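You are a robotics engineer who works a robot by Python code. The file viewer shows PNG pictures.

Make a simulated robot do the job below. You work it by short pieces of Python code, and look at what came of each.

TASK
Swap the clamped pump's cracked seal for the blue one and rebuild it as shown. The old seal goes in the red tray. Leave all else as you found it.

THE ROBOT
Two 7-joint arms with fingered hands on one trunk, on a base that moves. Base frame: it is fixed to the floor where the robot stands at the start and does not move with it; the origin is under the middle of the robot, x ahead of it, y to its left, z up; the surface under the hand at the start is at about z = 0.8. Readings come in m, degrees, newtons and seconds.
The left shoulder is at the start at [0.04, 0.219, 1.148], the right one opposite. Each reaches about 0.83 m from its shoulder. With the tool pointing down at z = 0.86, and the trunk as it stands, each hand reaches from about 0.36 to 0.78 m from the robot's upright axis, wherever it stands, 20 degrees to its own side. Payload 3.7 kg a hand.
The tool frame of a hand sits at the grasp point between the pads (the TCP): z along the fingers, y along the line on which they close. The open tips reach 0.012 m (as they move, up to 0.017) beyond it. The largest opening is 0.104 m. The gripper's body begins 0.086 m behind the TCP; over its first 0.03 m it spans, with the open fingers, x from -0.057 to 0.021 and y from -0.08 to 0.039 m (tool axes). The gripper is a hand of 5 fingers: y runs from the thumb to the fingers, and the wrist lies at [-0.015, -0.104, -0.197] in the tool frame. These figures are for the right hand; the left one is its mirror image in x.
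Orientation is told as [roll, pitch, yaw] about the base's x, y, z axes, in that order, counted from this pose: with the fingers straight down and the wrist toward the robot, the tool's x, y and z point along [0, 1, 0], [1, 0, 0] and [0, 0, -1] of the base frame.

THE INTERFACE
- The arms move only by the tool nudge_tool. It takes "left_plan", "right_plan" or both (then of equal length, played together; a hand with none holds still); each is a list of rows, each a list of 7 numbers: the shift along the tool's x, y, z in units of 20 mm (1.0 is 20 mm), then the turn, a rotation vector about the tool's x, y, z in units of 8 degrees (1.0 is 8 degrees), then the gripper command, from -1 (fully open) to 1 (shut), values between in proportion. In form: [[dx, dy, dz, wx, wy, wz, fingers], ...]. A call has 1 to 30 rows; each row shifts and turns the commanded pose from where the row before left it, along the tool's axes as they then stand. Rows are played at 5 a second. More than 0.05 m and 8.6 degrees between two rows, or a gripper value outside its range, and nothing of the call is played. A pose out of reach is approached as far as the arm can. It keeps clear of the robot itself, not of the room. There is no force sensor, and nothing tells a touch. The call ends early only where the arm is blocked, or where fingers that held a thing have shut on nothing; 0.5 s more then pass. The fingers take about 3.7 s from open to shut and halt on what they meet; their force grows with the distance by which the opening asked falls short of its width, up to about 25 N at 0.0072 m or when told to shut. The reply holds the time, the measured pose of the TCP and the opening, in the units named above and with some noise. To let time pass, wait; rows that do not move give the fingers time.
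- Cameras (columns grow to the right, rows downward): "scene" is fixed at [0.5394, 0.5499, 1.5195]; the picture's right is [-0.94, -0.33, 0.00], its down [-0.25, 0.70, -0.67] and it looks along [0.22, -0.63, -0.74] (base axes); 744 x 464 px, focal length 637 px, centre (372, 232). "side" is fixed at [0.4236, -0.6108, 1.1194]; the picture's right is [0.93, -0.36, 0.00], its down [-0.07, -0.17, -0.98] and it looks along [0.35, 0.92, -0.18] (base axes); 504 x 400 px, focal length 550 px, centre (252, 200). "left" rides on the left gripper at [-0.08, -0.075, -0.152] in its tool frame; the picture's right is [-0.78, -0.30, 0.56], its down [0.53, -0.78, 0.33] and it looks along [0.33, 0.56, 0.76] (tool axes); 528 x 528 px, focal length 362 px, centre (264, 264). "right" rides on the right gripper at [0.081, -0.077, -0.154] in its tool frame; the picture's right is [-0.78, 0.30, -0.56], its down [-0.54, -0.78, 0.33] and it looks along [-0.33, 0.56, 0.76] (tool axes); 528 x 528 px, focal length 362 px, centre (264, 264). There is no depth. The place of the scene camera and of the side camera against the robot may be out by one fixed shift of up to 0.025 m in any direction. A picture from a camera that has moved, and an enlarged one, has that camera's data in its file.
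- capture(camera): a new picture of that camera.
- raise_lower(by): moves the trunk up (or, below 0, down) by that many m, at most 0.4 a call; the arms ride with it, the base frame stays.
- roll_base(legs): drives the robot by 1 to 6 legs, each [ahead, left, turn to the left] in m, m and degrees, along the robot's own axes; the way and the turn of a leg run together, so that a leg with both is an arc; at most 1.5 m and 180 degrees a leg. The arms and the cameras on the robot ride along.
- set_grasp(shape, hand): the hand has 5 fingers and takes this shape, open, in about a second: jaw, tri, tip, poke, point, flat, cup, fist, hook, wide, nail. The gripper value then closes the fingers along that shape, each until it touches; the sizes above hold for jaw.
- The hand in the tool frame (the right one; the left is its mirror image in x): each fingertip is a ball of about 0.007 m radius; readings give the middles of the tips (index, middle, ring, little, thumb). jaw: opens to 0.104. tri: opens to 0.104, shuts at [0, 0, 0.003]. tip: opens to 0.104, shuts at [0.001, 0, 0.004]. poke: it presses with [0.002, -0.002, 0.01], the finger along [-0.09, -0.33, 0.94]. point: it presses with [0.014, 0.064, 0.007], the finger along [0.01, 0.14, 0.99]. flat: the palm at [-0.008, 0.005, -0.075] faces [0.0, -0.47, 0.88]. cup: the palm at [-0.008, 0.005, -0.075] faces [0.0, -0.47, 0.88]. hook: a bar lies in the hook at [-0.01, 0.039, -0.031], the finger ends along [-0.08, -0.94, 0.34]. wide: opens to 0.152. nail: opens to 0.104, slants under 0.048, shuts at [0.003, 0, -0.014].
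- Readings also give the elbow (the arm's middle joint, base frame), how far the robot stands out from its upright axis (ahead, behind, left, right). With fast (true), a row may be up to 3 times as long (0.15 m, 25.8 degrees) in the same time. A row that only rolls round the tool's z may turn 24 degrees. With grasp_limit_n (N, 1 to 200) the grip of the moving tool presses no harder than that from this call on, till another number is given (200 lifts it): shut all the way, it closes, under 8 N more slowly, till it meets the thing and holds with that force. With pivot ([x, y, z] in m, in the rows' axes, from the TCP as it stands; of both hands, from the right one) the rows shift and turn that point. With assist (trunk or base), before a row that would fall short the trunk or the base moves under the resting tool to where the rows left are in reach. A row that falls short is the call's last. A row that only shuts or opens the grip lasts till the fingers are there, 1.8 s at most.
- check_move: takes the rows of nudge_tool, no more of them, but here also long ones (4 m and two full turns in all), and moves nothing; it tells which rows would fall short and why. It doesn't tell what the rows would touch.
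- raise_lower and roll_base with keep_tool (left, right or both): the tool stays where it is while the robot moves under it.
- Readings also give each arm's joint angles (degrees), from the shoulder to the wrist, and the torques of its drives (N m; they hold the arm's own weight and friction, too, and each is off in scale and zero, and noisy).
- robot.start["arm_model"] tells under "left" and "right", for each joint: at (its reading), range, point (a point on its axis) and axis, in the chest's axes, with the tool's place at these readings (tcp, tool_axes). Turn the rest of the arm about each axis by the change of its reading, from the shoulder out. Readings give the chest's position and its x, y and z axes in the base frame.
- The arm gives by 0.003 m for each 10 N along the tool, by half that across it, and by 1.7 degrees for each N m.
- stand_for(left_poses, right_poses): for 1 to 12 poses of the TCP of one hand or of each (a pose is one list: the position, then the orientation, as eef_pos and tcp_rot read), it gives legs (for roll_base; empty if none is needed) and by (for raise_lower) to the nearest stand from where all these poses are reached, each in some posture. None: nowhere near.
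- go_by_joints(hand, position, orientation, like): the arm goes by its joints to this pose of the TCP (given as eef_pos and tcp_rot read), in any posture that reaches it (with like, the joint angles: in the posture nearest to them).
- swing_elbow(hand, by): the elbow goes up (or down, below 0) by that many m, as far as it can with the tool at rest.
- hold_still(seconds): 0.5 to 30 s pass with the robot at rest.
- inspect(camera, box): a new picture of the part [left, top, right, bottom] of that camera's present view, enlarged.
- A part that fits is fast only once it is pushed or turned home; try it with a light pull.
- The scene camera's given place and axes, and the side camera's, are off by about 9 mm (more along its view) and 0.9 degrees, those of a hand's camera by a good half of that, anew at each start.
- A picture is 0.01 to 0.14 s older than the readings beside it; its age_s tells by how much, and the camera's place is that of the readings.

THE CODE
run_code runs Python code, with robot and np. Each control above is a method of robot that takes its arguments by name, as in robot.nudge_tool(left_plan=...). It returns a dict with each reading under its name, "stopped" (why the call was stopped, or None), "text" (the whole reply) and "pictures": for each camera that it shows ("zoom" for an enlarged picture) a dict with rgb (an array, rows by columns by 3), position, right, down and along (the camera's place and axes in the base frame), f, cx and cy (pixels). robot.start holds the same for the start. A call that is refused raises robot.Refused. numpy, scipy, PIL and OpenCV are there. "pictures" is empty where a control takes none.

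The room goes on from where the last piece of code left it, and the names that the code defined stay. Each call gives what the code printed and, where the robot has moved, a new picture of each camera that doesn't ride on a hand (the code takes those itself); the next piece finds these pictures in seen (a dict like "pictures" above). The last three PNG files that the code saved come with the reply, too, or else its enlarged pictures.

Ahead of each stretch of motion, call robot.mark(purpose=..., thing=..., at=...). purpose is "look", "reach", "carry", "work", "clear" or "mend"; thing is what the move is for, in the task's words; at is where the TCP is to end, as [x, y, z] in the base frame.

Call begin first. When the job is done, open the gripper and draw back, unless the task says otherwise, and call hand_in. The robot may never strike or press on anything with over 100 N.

Request:
begin()

```text
The code runs in /workdir/runs/start0.
time: 0.0
left_eef_pos: [0.4682, 0.2381, 0.997]
left_tcp_rot: [0.0, 0.1, 0.0]
left_opening: 0.1034
left_shape: jaw
left_fingertips: [[-0.0066, 0.0586, 0.0035], [0.0114, 0.0589, 0.0041], [0.0289, 0.0596, 0.0004], [0.0429, 0.0562, -0.0188], [0.0006, -0.0591, 0.0023]]
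left_joint angles: [56.6, 51.9, -38.1, 122.9, 53.0, -98.8, 49.1]
left_joint torques: [17.16, 3.2, 6.27, 0.77, -0.5, 0.68, -0.06]
left_elbow: [0.2229, 0.4616, 1.0479]
right_eef_pos: [0.5015, -0.1241, 1.0283]
right_tcp_rot: [-0.1, 0.1, 0.0]
right_opening: 0.1037
right_shape: jaw
right_fingertips: [[0.0053, 0.0578, 0.0032], [-0.0114, 0.0592, 0.0042], [-0.0281, 0.0585, 0.0007], [-0.043, 0.0563, -0.0191], [0.0, -0.0586, 0.0025]]
right_joint angles: [80.7, 36.8, -62.9, 112.8, -124.7, 99.1, -115.8]
right_joint torques: [14.2, 0.72, 5.88, 0.62, -0.69, -0.52, 0.0]
right_elbow: [0.3031, -0.3932, 1.1138]
trunk travel left (down, up): [-0.385, 0.086]
robot x, y, heading: [0.0012, -0.0006, -0.4]
stands out: [0.577, 0.353, 0.539, 0.467]
chest position: [0.002, -0.0001, 1.1481]
chest axes: [[1.0, 0.0, -0.0021], [0.0, 1.0, -0.0005], [0.0021, 0.0005, 1.0]]
at 0 s; pictures: scene, side
```

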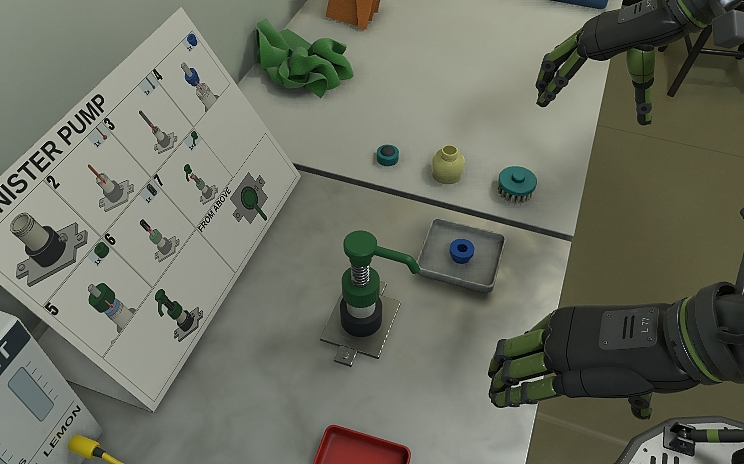

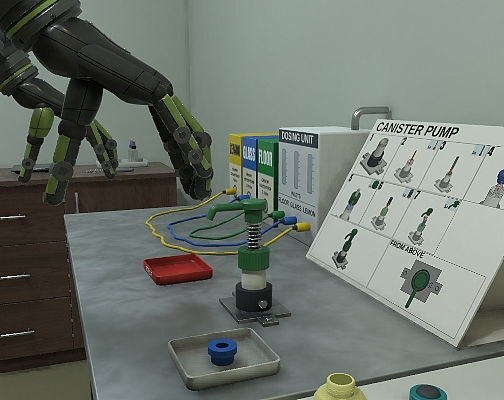

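```python
from PIL import Image
import cv2, json
print(robot.start.keys())
print(robot.start['arm_model'])
def save(p,name):
    Image.fromarray(p['rgb']).save(name)
def insp(cam,box,name):
    r=robot.inspect(camera=cam,box=box)
    p=r['pictures']['zoom']; save(p,name); return p
a=insp('side',[300,110,504,310],'a.png')
b=insp('scene',[0,0,310,240],'b.png')
c=insp('scene',[0,170,310,420],'c.png')
print(a['rgb'].shape,b['rgb'].shape)
print({k:v for k,v in a.items() if k!='rgb'})
```

```text
dict_keys(['stopped', 'text', 'time', 'left_eef_pos', 'left_tcp_rot', 'left_opening', 'left_shape', 'left_fingertips', 'left_joint angles', 'left_joint torques', 'left_elbow', 'right_eef_pos', 'right_tcp_rot', 'right_opening', 'right_shape', 'right_fingertips', 'right_joint angles', 'right_joint torques', 'right_elbow', 'trunk travel left (down, up)', 'robot x, y, heading', 'stands out', 'chest position', 'chest axes', 'pictures', 'arm_model'])
{'left': {'at': [56.56, 51.88, -38.06, 122.9, 53.04, -98.8, 49.1], 'range': [[-66.0, 170.0], [-23.0, 147.0], [-147.0, 147.0], [2.0, 144.0], [-164.0, 164.0], [-115.0, 115.0], [-172.0, 172.0]], 'point': [[0.0376, 0.15, 0.0007], [0.0376, 0.2186, 0.0008], [0.0866, 0.2934, -0.0315], [0.2179, 0.4605, -0.0988], [0.2754, 0.3996, -0.0522], [0.3596, 0.2508, 0.0498], [0.3928, 0.2509, 0.006]], 'axis': [[0.0, -1.0, -0.0005], [0.5493, -0.0004, 0.8357], [-0.5159, -0.7868, 0.3387], [0.179, -0.4857, -0.8556], [-0.4231, 0.7471, -0.5126], [-0.6022, -0.6546, -0.4571], [-0.6043, -0.0004, 0.7967]], 'slides': [False, False, False, False, False, False, False], 'tcp': [0.4647, 0.2359, -0.1471], 'tool_axes': [[-0.0001, 1.0, 0.0004], [1.0, 0.0001, 0.0032], [0.0032, 0.0004, -1.0]]}, 'right': {'at': [80.67, 36.78, -62.95, 112.76, -124.74, 99.06, -115.77], 'range': [[-66.0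, 170.0], [-23.0, 147.0], [-147.0, 147.0], [2.0, 144.0], [-164.0, 164.0], [-115.0, 115.0], [-172.0, 172.0]], 'point': [[0.0376, -0.1512, 0.0006], [0.0376, -0.2197, 0.0006], [0.1128, -0.2767, -0.0117], [0.3003, -0.3954, -0.0329], [0.3426, -0.3176, 0.0037], [0.3918, -0.1405, 0.0804], [0.425, -0.1405, 0.0366]], 'axis': [[0.0, -1.0, -0.0005], [-0.1599, 0.0005, -0.9871], [0.7906, -0.5987, -0.1284], [-0.1264, -0.3647, 0.9225], [0.2467, 0.8892, 0.3853], [-0.7176, 0.4349, -0.5441], [0.6044, 0.0005, -0.7967]], 'slides': [False, False, False, False, False, False, False], 'tcp': [0.4968, -0.1254, -0.1165], 'tool_axes': [[-0.0002, 1.0, 0.0005], [1.0, 0.0002, 0.0032], [0.0032, 0.0005, -1.0]]}}
(400, 504, 3) (464, 744, 3)
{'position': array([ 0.4236, -0.6108,  1.1194]), 'right': array([ 0.9341, -0.357 ,  0.    ]), 'down': array([-0.065 , -0.1702, -0.9833]), 'along': array([ 0.351 ,  0.9185, -0.1822]), 'f': 1099.0, 'cx': 0.0, 'cy': 180.0, 'age_s': 0.046}
at 0 s; pictures: a.png, b.png, c.png
```

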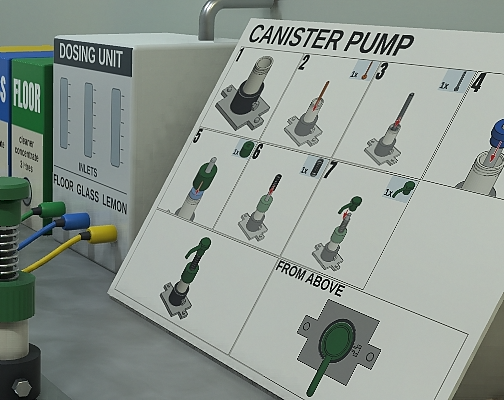

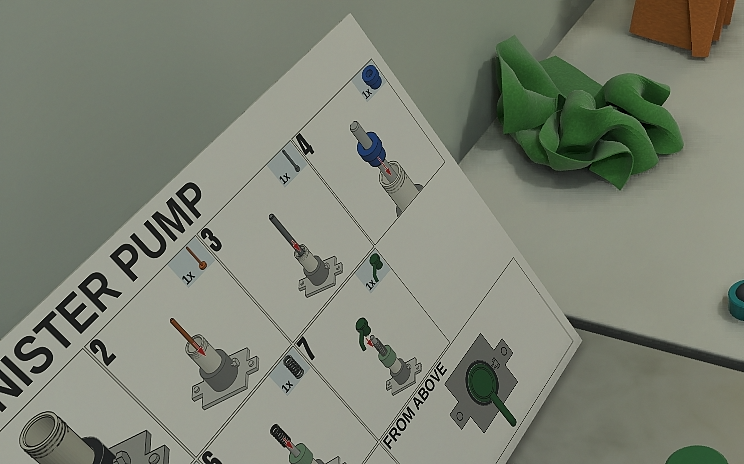

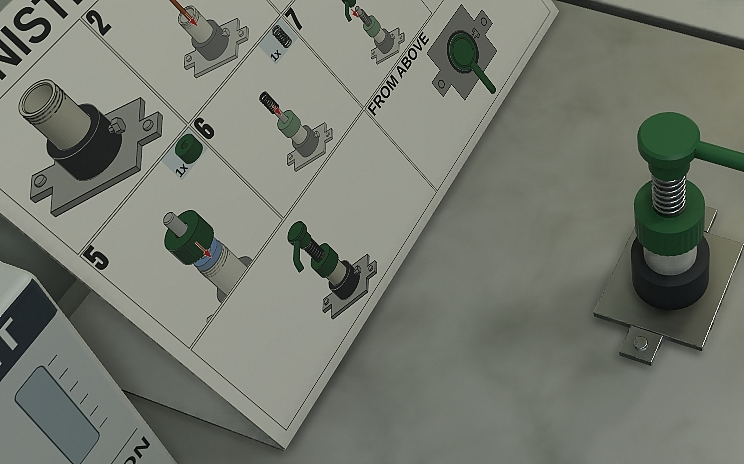

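```python
def tile(ps,cols,name):
    ims=[p['rgb'] if isinstance(p,dict) else p for p in ps]
    h=max(i.shape[0] for i in ims); w=max(i.shape[1] for i in ims)
    rows=(len(ims)+cols-1)//cols
    out=np.zeros((rows*h,cols*w,3),np.uint8)
    for k,i in enumerate(ims):
        out[(k//cols)*h:(k//cols)*h+i.shape[0],(k%cols)*w:(k%cols)*w+i.shape[1]]=i
    Image.fromarray(out).save(name)
def zoom(cam,box):
    return robot.inspect(camera=cam,box=box)['pictures']['zoom']
def zc(cam,u,v,w):
    W,H={'scene':(744,464),'side':(504,400),'left':(528,528),'right':(528,528)}[cam]
    h=w*H/W
    l=min(max(u-w/2,0),W-w); t=min(max(v-h/2,0),H-h)
    return zoom(cam,[int(round(l)),int(round(t)),int(round(l+w)),int(round(t+h))])
tile([zc('scene',195,70,135),zc('scene',155,115,135),zc('scene',110,170,150),zc('scene',105,290,150)],2,'a.png')
tile([zc('scene',158,225,135),zc('scene',200,170,135),zc('scene',178,315,124),zc('scene',245,197,124)],2,'b.png')
tile([zc('side',420,285,84),zc('side',345,250,84),zc('side',422,222,84),zc('side',245,225,84),zc('side',255,290,90),zc('side',222,355,120)],3,'c.png')
```

```text
at 0 s; pictures: a.png, b.png, c.png
```

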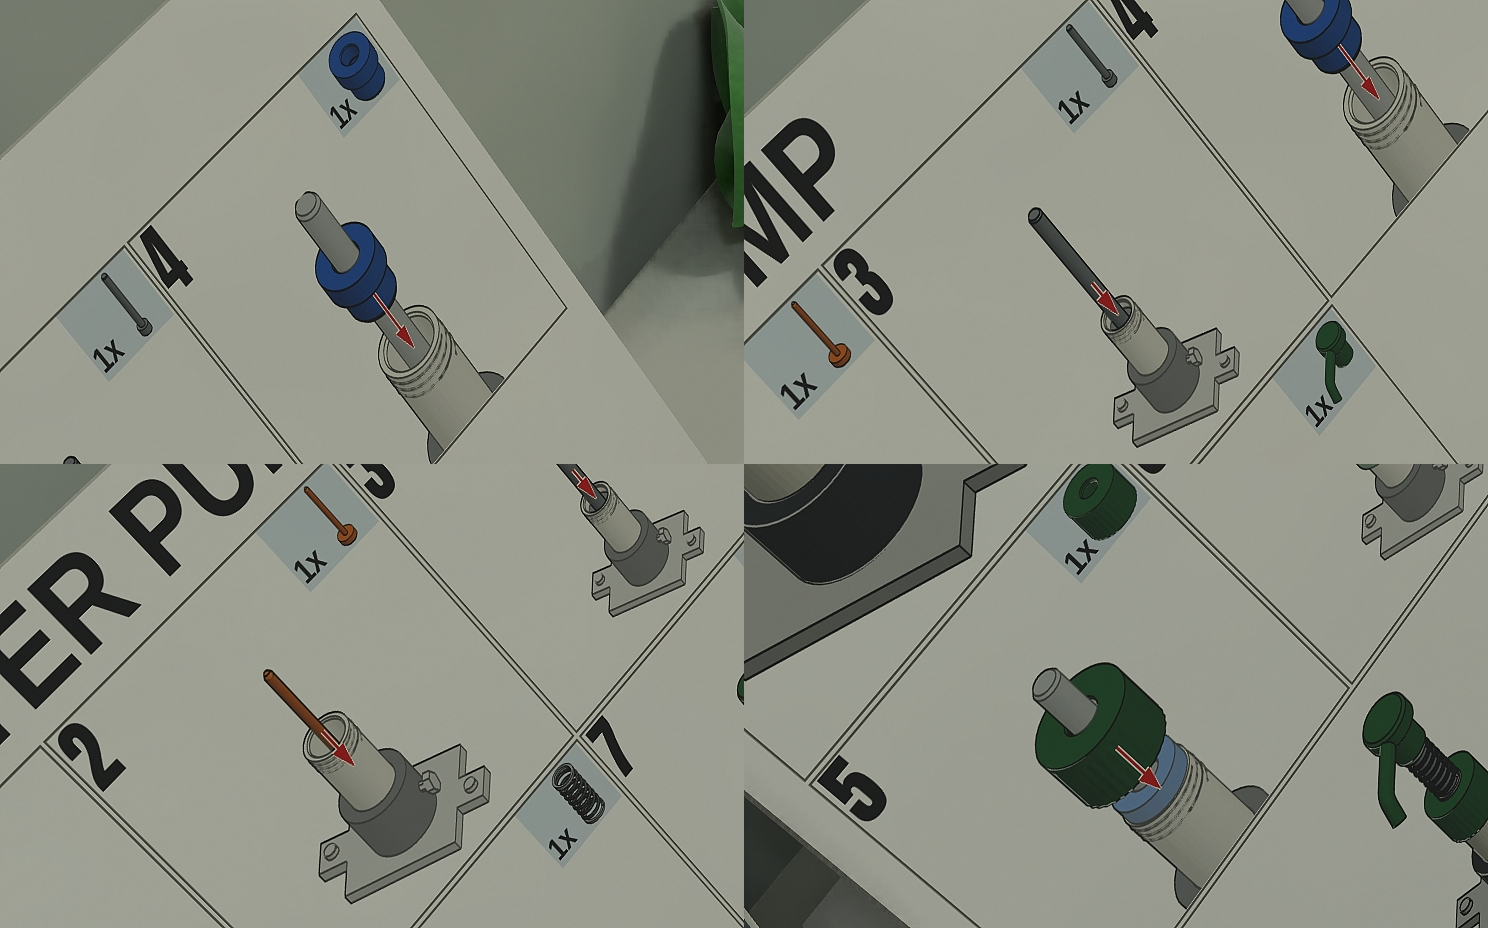

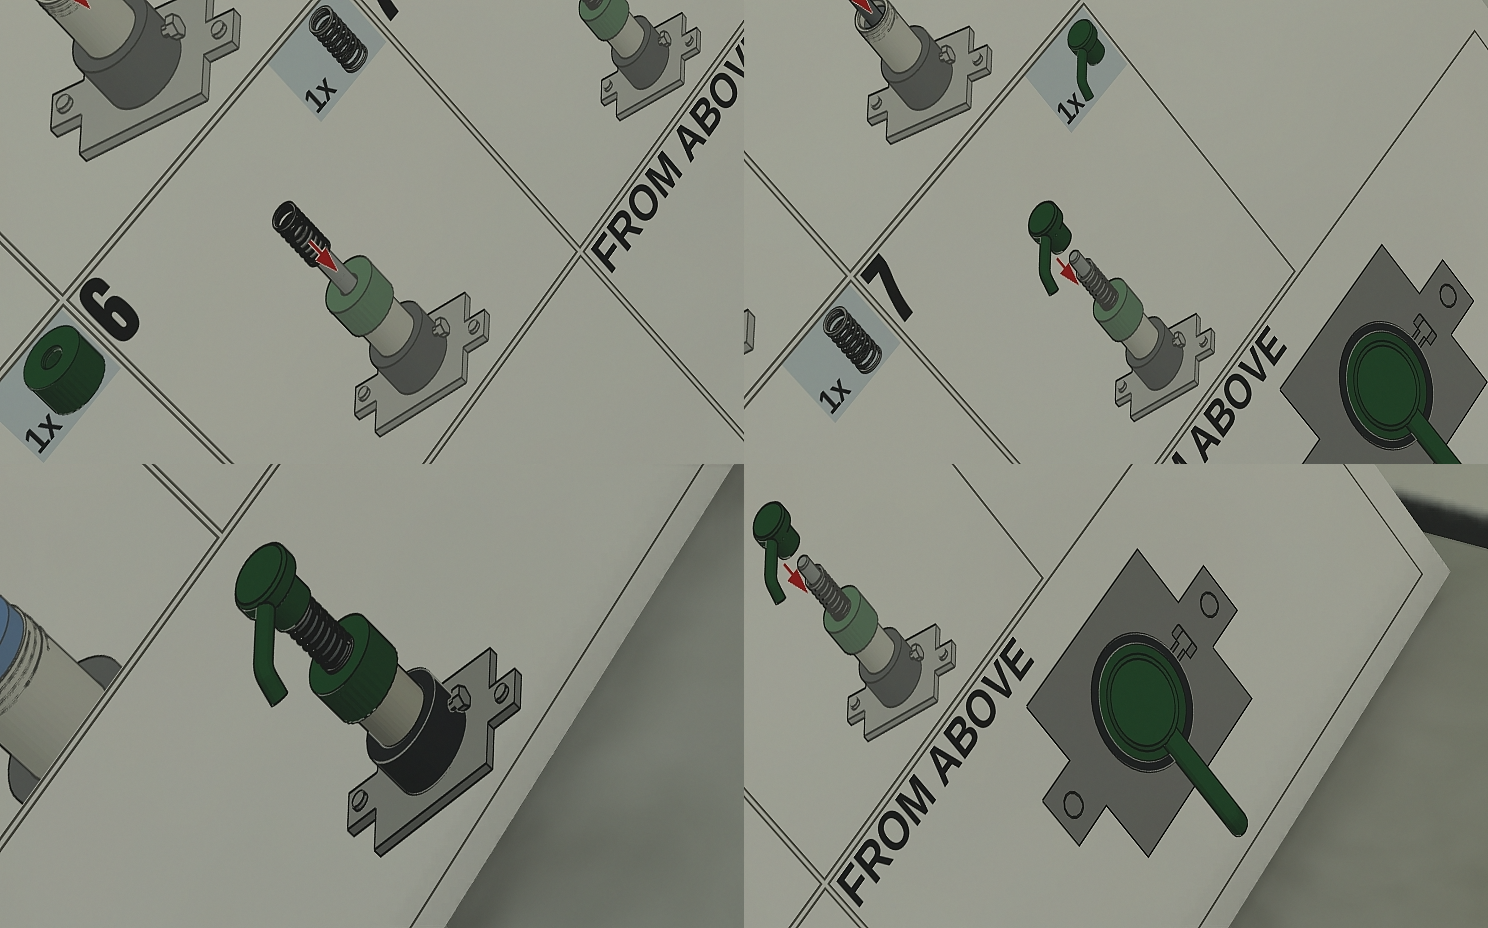

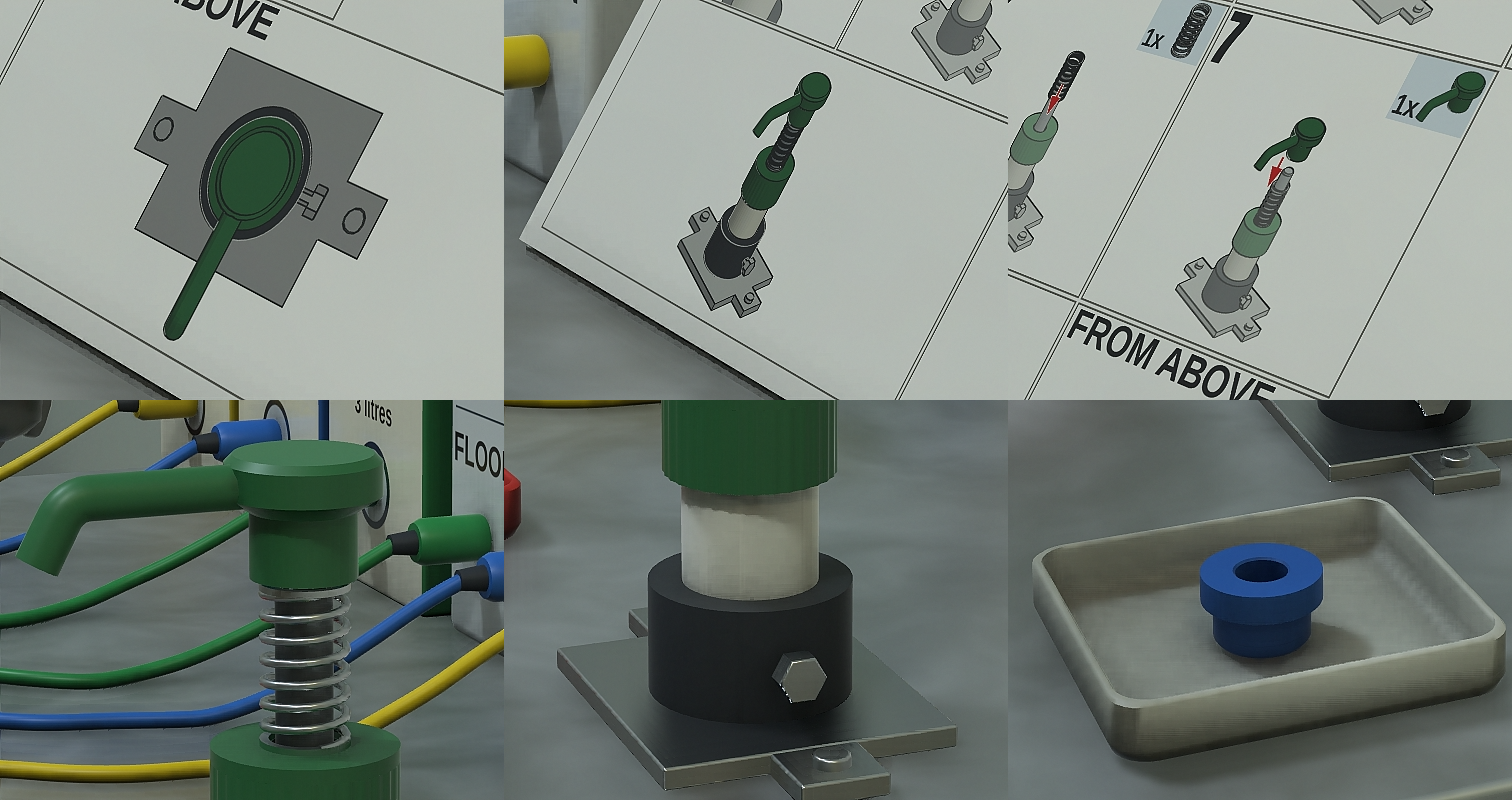

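```python
def cap(cam):
    return robot.capture(camera=cam)['pictures'][cam]
L0=cap('left');R0=cap('right');S0=cap('scene');D0=cap('side')
tile([L0,R0],2,'a.png')
zs1=zc('scene',378,265,130); zs2=zc('scene',362,325,150); zs3=zc('scene',462,255,130); zs4=zc('scene',362,425,130)
tile([zs1,zs2,zs3,zs4],2,'b.png')
for p in (L0,R0,S0,D0): print({k:v for k,v in p.items() if k!='rgb'})
```

```text
{'position': array([0.3936, 0.1564, 1.1486]), 'right': array([-0.2975, -0.7757, -0.5566]), 'down': array([-0.778 ,  0.5349, -0.3296]), 'along': array([ 0.5534,  0.335 , -0.7627]), 'f': 362.0, 'cx': 264.0, 'cy': 264.0, 'age_s': 0.032}
{'position': array([ 0.4242, -0.0433,  1.1828]), 'right': array([ 0.2967, -0.7755,  0.5572]), 'down': array([-0.7771, -0.5352, -0.3311]), 'along': array([ 0.555 , -0.3348, -0.7615]), 'f': 362.0, 'cx': 264.0, 'cy': 264.0, 'age_s': 0.027}
{'position': array([0.5394, 0.5499, 1.5195]), 'right': array([-0.9433, -0.3318,  0.    ]), 'down': array([-0.247 ,  0.7023, -0.6676]), 'along': array([ 0.2215, -0.6298, -0.7445]), 'f': 637.4, 'cx': 372.0, 'cy': 232.0, 'age_s': 0.056}
{'position': array([ 0.4236, -0.6108,  1.1194]), 'right': array([ 0.9341, -0.357 ,  0.    ]), 'down': array([-0.065 , -0.1702, -0.9833]), 'along': array([ 0.351 ,  0.9185, -0.1822]), 'f': 549.5, 'cx': 252.0, 'cy': 200.0, 'age_s': 0.046}
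at 0 s; pictures: a.png, b.png
```

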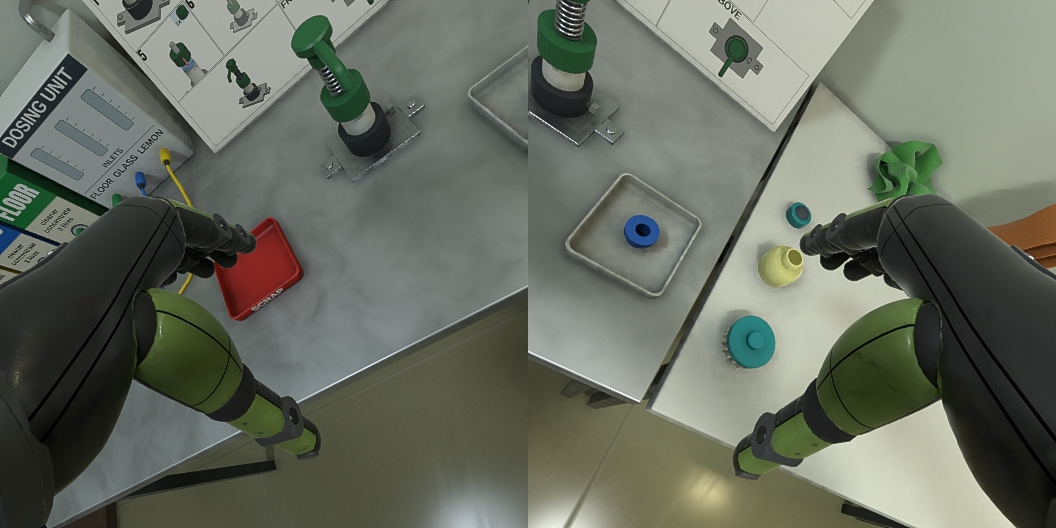

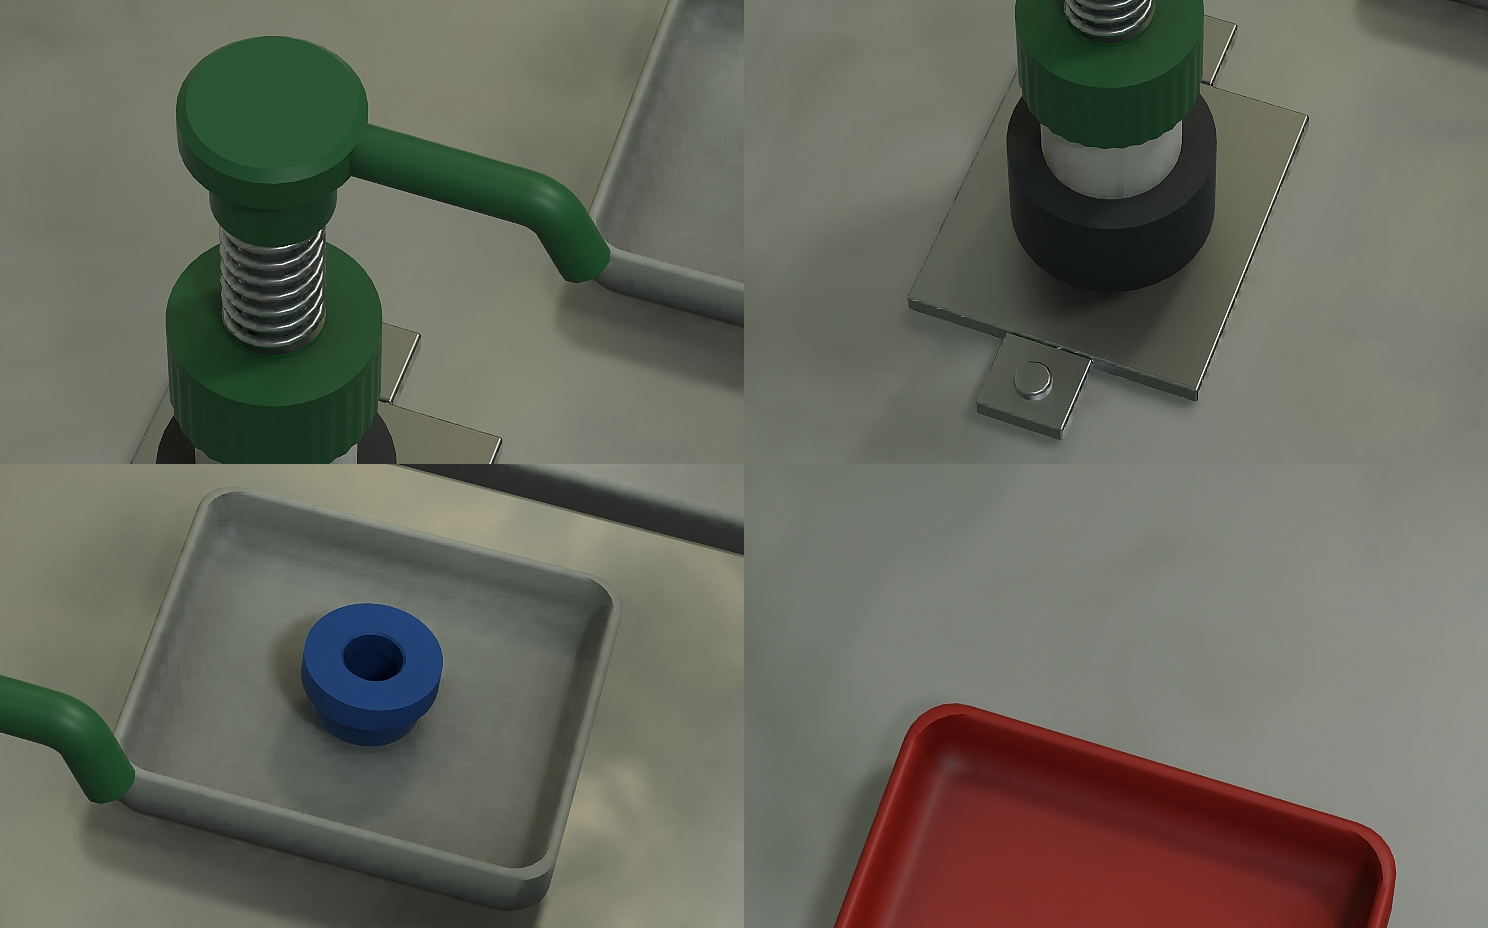

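```python
zl1=zc('left',372,140,130); zl2=zc('left',330,60,110); zl3=zc('left',260,268,130); zl4=zc('left',295,425,88); zl5=zc('left',225,110,120); zl6=zc('left',484,100,110)
tile([zl1,zl2,zl3,zl4,zl5,zl6],3,'a.png')
zr1=zc('right',55,100,110); zr2=zc('right',107,233,150); zr3=zc('right',265,240,110); zr4=zc('right',222,342,88); zr5=zc('right',230,80,130); zr6=zc('right',235,445,88)
tile([zr1,zr2,zr3,zr4,zr5,zr6],3,'b.png')
zd1=zc('side',245,225,84); zd2=zc('side',255,295,90); zd3=zc('side',222,355,120); zd4=zc('side',385,370,150); zd5=zc('side',190,165,100); zd6=zc('side',65,165,126)
tile([zd1,zd2,zd3,zd4,zd5,zd6],3,'c.png')
```

```text
at 0 s; pictures: a.png, b.png, c.png
```

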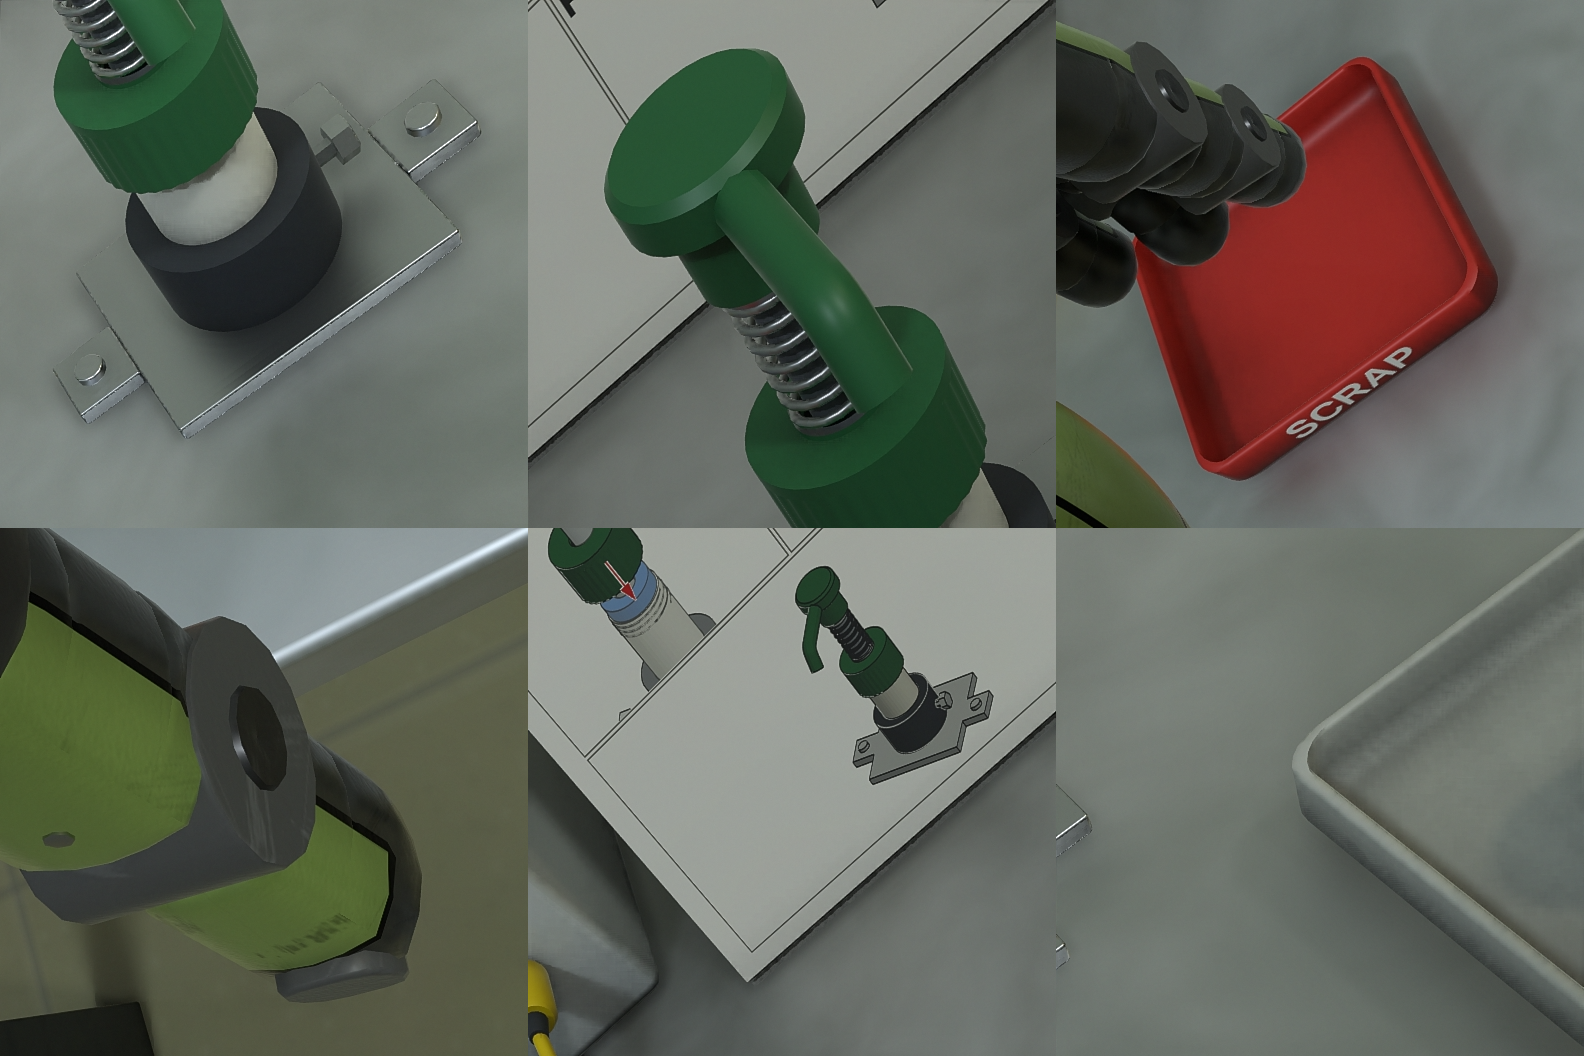

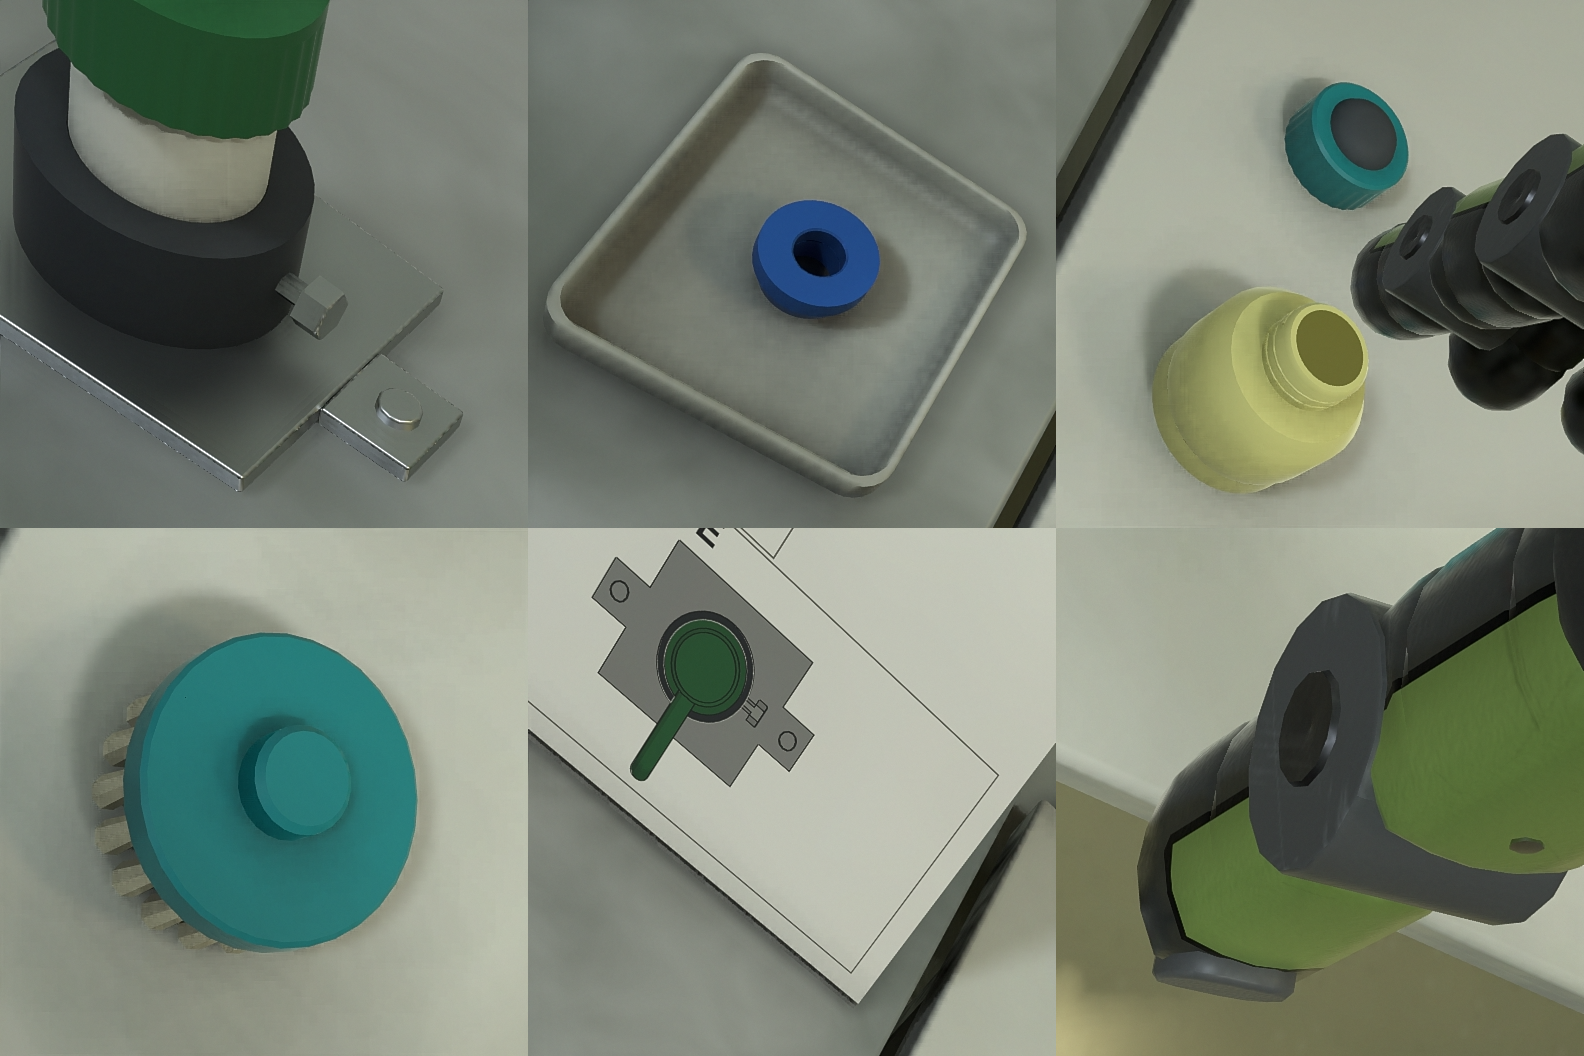

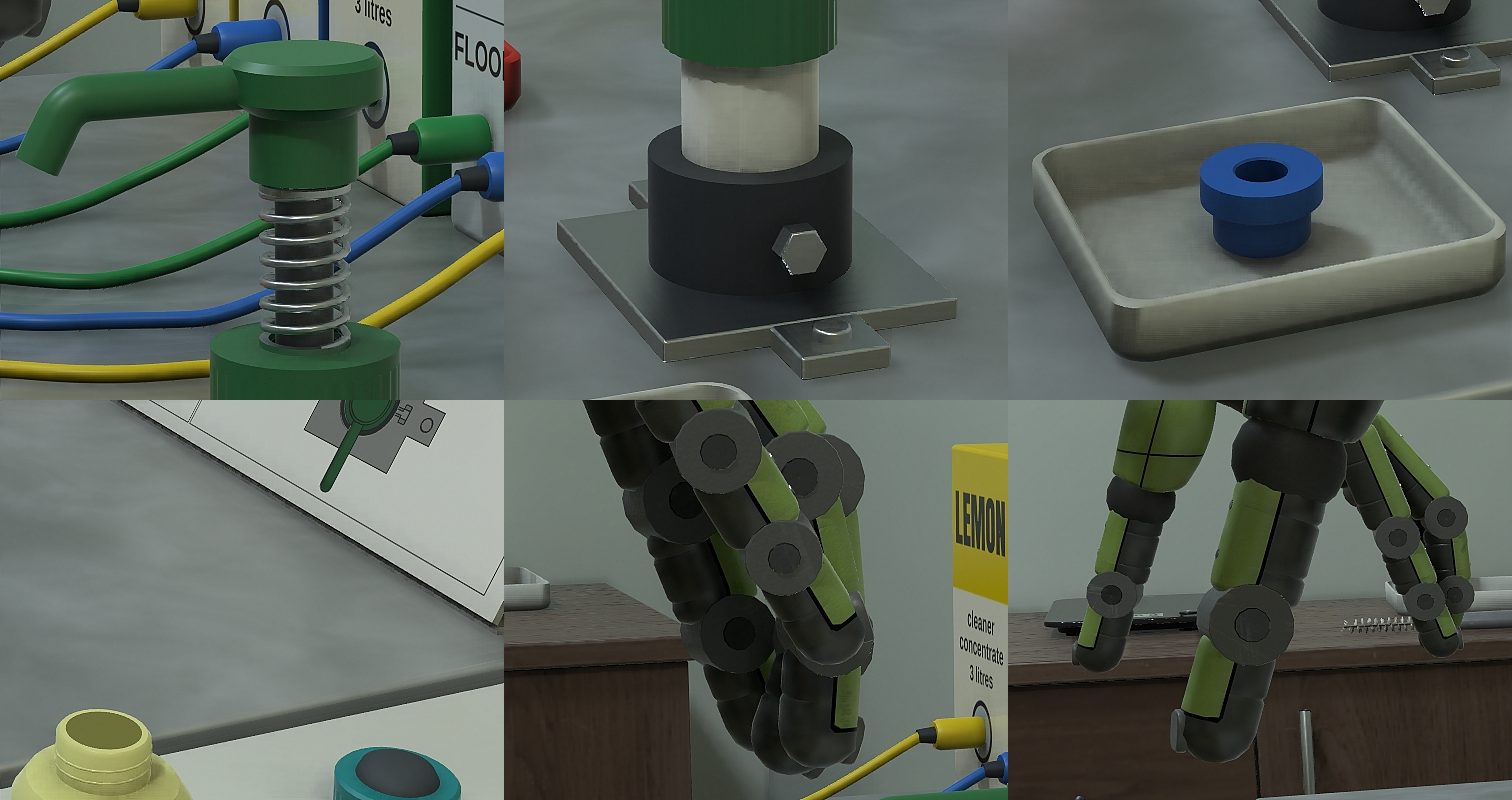

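```python
zs5=zc('scene',455,170,180); zs6=zc('scene',250,195,124); zs7=zc('scene',150,375,130); zs8=zc('scene',595,92,135); zs9=zc('scene',525,375,124); zs10=zc('scene',640,400,124)
tile([zs5,zs6,zs7,zs8,zs9,zs10],2,'a.png')
zd7=zc('side',440,305,120); zd8=zc('side',335,245,84)
tile([zd7,zd8],2,'b.png')
```

```text
at 0 s; pictures: a.png, b.png
```

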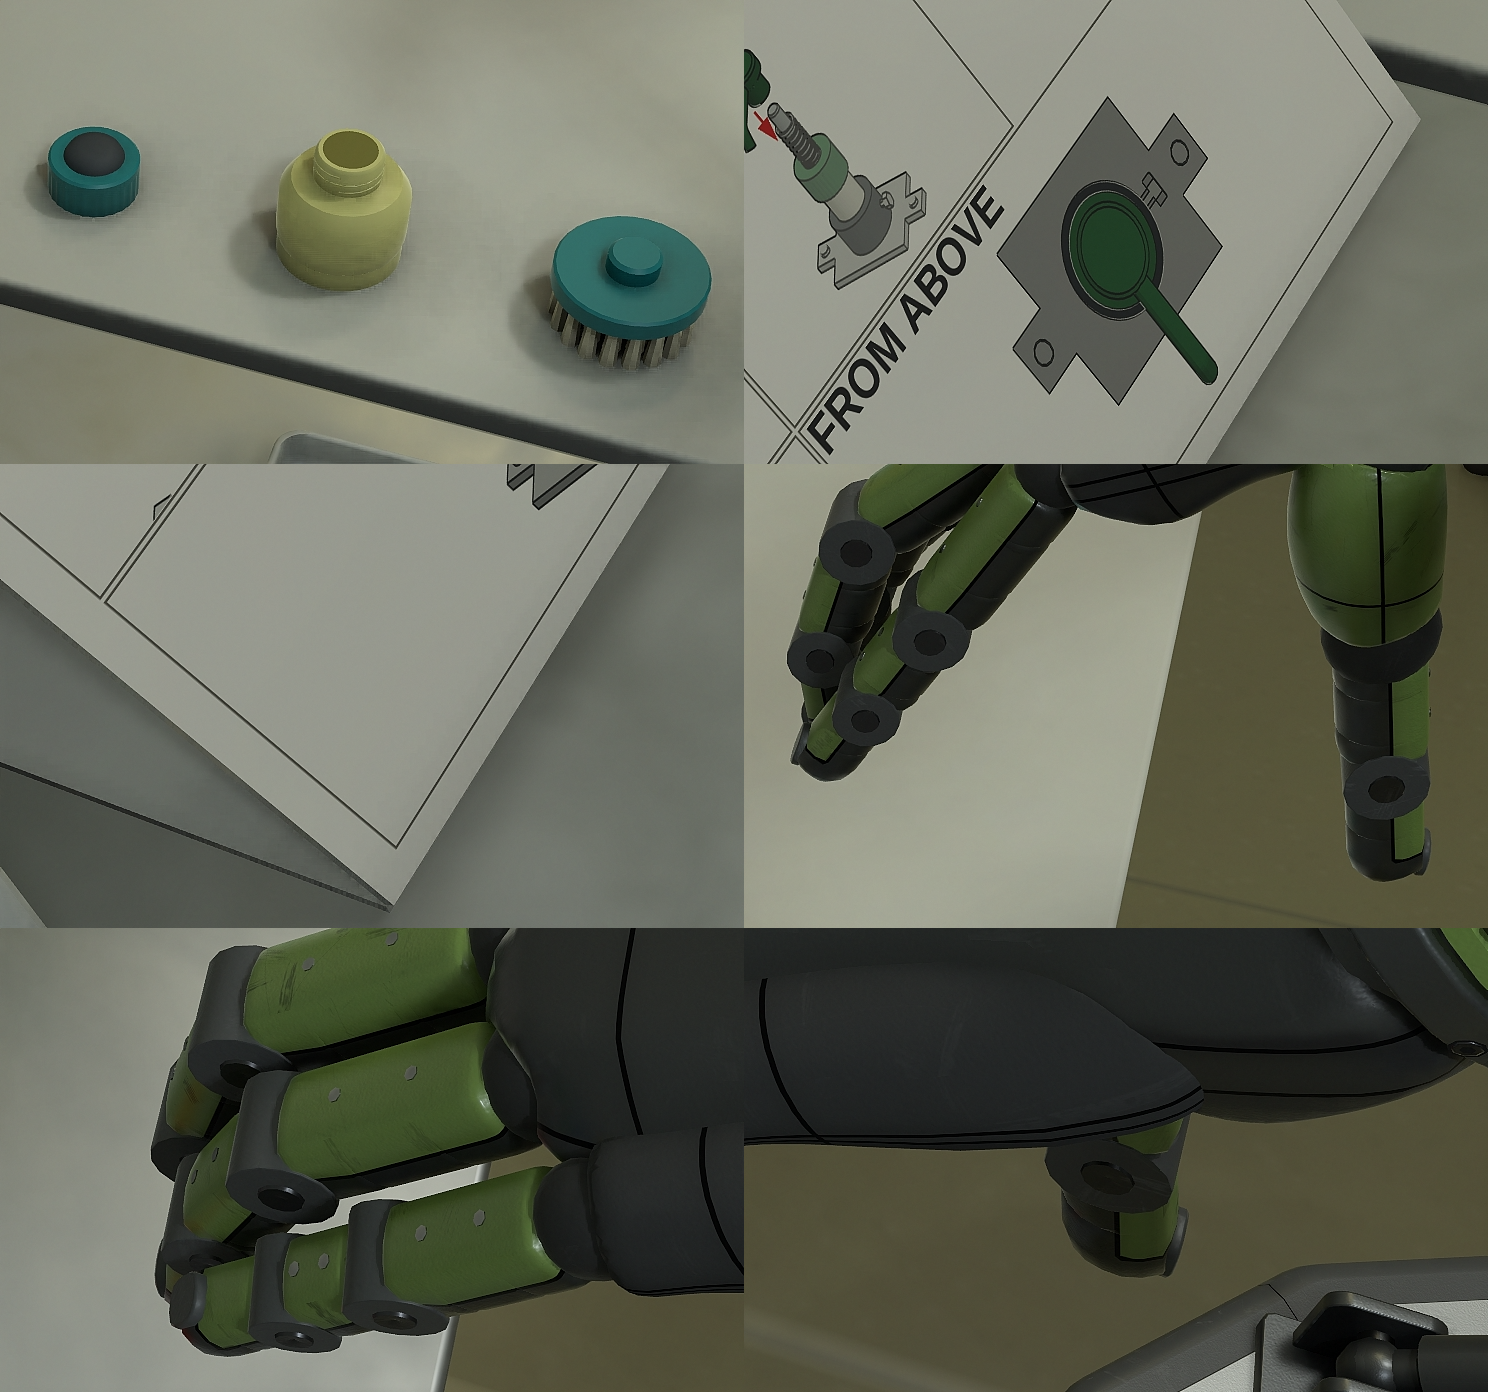

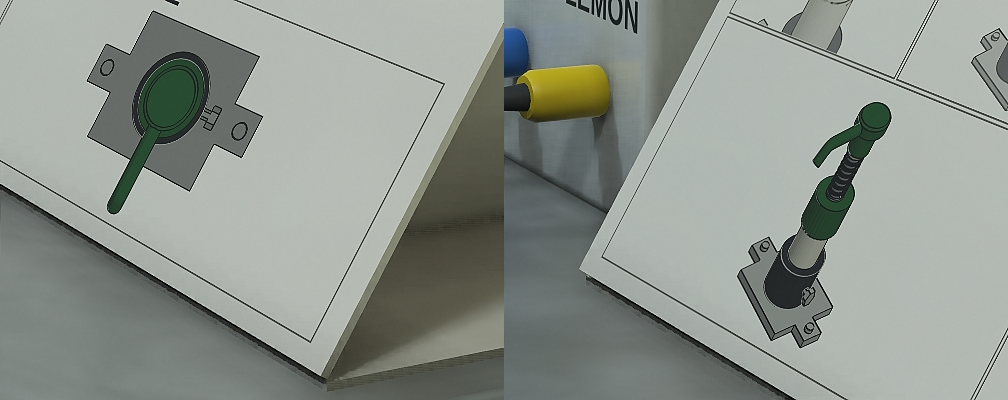

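```python
from scipy.spatial.transform import Rotation as Rot, Slerp
from scipy.optimize import least_squares
np.set_printoptions(precision=4,suppress=True,linewidth=160)
R00=np.array([[0,1,0],[1,0,0],[0,0,-1.]]).T
def rpy2R(r): return Rot.from_euler('xyz',r,degrees=True).as_matrix()@R00
def R2rpy(R): return Rot.from_matrix(R@R00.T).as_euler('xyz',degrees=True)
st=robot.start
def tips(s,h):
    R=rpy2R(s[h+'_tcp_rot']); return np.array(s[h+'_eef_pos'])+np.array(s[h+'_fingertips'])@R.T
OBS=[]
def ob(name,cam,p,u,v,sig=0.3):
    OBS.append((name,cam,{k:v_ for k,v_ in p.items() if k!='rgb'},u,v,sig))
S,D,L,Rr='scene','side','left','right'
for n,lst in {
'P_mp':[(S,zs2,453,392),(L,zl1,184,431),(D,zd2,54,221)],
'P_mm':[(S,zs2,564,116),(L,zl1,457,231),(Rr,zr1,242,478),(D,zd2,161,343)],
'P_pp':[(S,zs2,164,298),(L,zl1,77,273)],
'P_pm':[(L,zl1,320,82),(Rr,zr1,442,290),(D,zd2,453,299)],
'E_mp':[(S,zs2,317,430),(L,zl1,84,415),(D,zd2,125,183)],
'E_pp':[(S,zs2,233,404),(L,zl1,54,369)],
'E_mm':[(S,zs2,493,25),(L,zl1,476,121),(Rr,zr1,407,469),(D,zd2,300,358)],
'E_pm':[(L,zl1,435,80),(Rr,zr1,462,414),(D,zd2,386,347)],
'Sc_p':[(S,zs2,288,377),(L,zl1,89,367)],
'Sc_m':[(L,zl1,421,116),(Rr,zr1,400,406),(D,zd2,328,327)],
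'head':[(S,zs1,272,102),(L,zl2,168,127),(D,zd1,303,52)],
'seal':[(S,zs3,373,193),(Rr,zr2,291,253),(D,zd3,253,170)],
'bottle':[(S,zs5,353,150),(Rr,zr3,273,347),(D,zd4,104,331)],
'brush':[(S,zs5,636,252),(Rr,zr4,304,251)],
'BR':[(S,zs6,648,122),(Rr,zr5,323,444),(D,zd7,310,342)],
'BL':[(S,zs7,396,383),(L,zl5,224,423),(D,zd8,98,258)],
'BML':[(S,zs7,106,138),(L,zl5,60,233),(D,zd8,224,18)],
'BMR':[(Rr,zr5,470,247),(D,zd7,444,84)],
'HL':[(S,zs6,300,352),(Rr,zr5,91,63),(D,zd7,107,67)],
'HR':[(S,zs6,436,153),(Rr,zr5,259,213),(D,zd7,239,131)],
}.items():
    for c,p,u,v in lst: ob(n,c,p,u,v)
KNOWN={'rth':tips(st,'right')[4],'rix':tips(st,'right')[0],'lth':tips(st,'left')[4]}
ob('rth',S,zs8,639,384,0.8);ob('rth',D,zd6,214,327,0.8);ob('rix',S,zs8,84,288,0.8);ob('lth',D,zd6,91,248,0.8);ob('lth',S,zs10,376,297,1.2)
F0={'scene':637.4,'side':549.5,'left':362.,'right':362.}
CAMS=['scene','side','left','right']
CAL={c:np.zeros(6) for c in CAMS}
def cpose(cam,p,cal=None):
    cal=(CAL if cal is None else cal)[cam]
    A=np.array([p['right'],p['down'],p['along']]).T
    U,_,Vt=np.linalg.svd(A);A=U@Vt
    return np.array(p['position'])+A@cal[:3], A@Rot.from_rotvec(cal[3:]).as_matrix()
def proj(cam,p,X,cal=None):
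    o,A=cpose(cam,p,cal); q=(np.asarray(X)-o)@A
    return np.stack([p['cx']+p['f']*q[...,0]/q[...,2],p['cy']+p['f']*q[...,1]/q[...,2]],-1)
def ray(cam,p,u,v):
    o,A=cpose(cam,p); d=A@np.array([(u-p['cx'])/p['f'],(v-p['cy'])/p['f'],1]); return o,d/np.linalg.norm(d)
def onz(cam,p,u,v,z):
    o,d=ray(cam,p,u,v); return o+d*(z-o[2])/d[2]
def tri(lst):
    A=np.zeros((3,3));b=np.zeros(3)
    rs=[ray(*l) for l in lst]
    for o,d in rs:
        M=np.eye(3)-np.outer(d,d);A+=M;b+=M@o
    X=np.linalg.solve(A,b)
    return X,[float(np.linalg.norm(np.cross(X-o,d))) for o,d in rs]
PTS={}
def bundle(verbose=True):
    global CAL,PTS
    names=sorted(set(o[0] for o in OBS))
    X0=[]
    for n in names:
        if n in KNOWN: X0.append(KNOWN[n])
        else: X0.append(tri([(o[1],o[2],o[3],o[4]) for o in OBS if o[0]==n])[0])
    x0=np.r_[np.concatenate([CAL[c] for c in CAMS]),np.zeros(3),np.ravel(X0)]
    As={'scene':cpose('scene',S0,{'scene':np.zeros(6)})[1],'side':cpose('side',D0,{'side':np.zeros(6)})[1]}
    def res(x):
        cal={c:x[6*i:6*i+6] for i,c in enumerate(CAMS)}; sh=x[24:27]; P=dict(zip(names,x[27:].reshape(-1,3)))
        r=[]
        for n,c,p,u,v,s in OBS:
            r+=list((proj(c,p,P[n],cal)-[u,v])*F0[c]/p['f']/s)
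        for n in KNOWN:
            if n in P: r+=list((P[n]-KNOWN[n])/0.001)
        for c in ('scene','side'):
            r+=list((cal[c][:3]-As[c].T@sh)/np.array([.005,.005,.008]))+list(cal[c][3:]/np.radians(.55))
        for c in ('left','right'):
            r+=list(cal[c][:3]/.003)+list(cal[c][3:]/np.radians(.33))
        r+=list(sh/.012)
        return np.array(r)
    so=least_squares(res,x0,x_scale=0.01)
    x=so.x
    CAL={c:x[6*i:6*i+6] for i,c in enumerate(CAMS)}; PTS=dict(zip(names,x[27:].reshape(-1,3)))
    cov=np.linalg.inv(so.jac.T@so.jac); sd=np.sqrt(np.diag(cov))[27:].reshape(-1,3)
    if verbose:
        print('cost',so.cost,'n',len(so.fun)-len(x))
        for c in CAMS: print(c,CAL[c][:3],np.degrees(CAL[c][3:]))
        for n,s in zip(names,sd): print(n,PTS[n],s)
        for i,o in enumerate(OBS):
            if np.abs(so.fun[2*i:2*i+2]).max()>2: print('res',o[0],o[1],so.fun[2*i:2*i+2])
bundle()
```

```text
cost 24.5169344267301 n 64
scene [-0.0047  0.0048  0.0146] [-0.8078 -0.0502 -0.3801]
side [0.0067 0.0074 0.016 ] [-0.4119  0.0245 -0.0068]
left [-0.0014  0.0019 -0.0138] [0.4249 0.2468 0.2322]
right [ 0.0004 -0.0012 -0.0001] [-0.1048  0.1802  0.0243]
BL [0.9004 0.3085 0.807 ] [0.0026 0.002  0.0025]
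BML [0.9437 0.3087 0.8819] [0.0028 0.002  0.0024]
BMR [ 0.9403 -0.0939  0.8855] [0.0027 0.002  0.0022]
BR [ 0.8974 -0.0937  0.8103] [0.0024 0.002  0.0023]
E_mm [0.7    0.0492 0.8034] [0.0016 0.0014 0.0018]
E_mp [0.7008 0.1822 0.802 ] [0.0017 0.0015 0.0019]
E_pm [0.7231 0.0489 0.8028] [0.0017 0.0015 0.0019]
E_pp [0.7236 0.1825 0.8023] [0.0018 0.0015 0.002 ]
HL [0.9219 0.0421 0.8508] [0.0025 0.0018 0.0022]
HR [ 0.9214 -0.0286  0.8511] [0.0025 0.0019 0.0022]
P_mm [0.6722 0.0715 0.803 ] [0.0015 0.0014 0.0018]
P_mp [0.6724 0.1605 0.8021] [0.0015 0.0014 0.0018]
P_pm [0.7515 0.0709 0.8028] [0.0018 0.0015 0.002 ]
P_pp [0.7517 0.1601 0.8023] [0.0019 0.0015 0.0021]
Sc_m [0.7119 0.0588 0.806 ] [0.0016 0.0015 0.0019]
Sc_p [0.7123 0.1728 0.8058] [0.0017 0.0015 0.002 ]
bottle [ 0.6794 -0.1918  0.8496] [0.0015 0.0019 0.0018]
brush [ 0.5696 -0.1919  0.8322] [0.0013 0.0021 0.0021]
head [0.7112 0.116  0.9605] [0.0014 0.0013 0.0014]
lth [0.4094 0.2386 0.9941] [0.0008 0.0009 0.0009]
rix [ 0.5599 -0.1185  1.0246] [0.0008 0.0009 0.0009]
rth [ 0.4429 -0.124   1.0257] [0.0008 0.0009 0.0008]
seal [ 0.6159 -0.0309  0.8221] [0.0013 0.0014 0.0016]
at 0 s; pictures: none, as the robot has not moved
```

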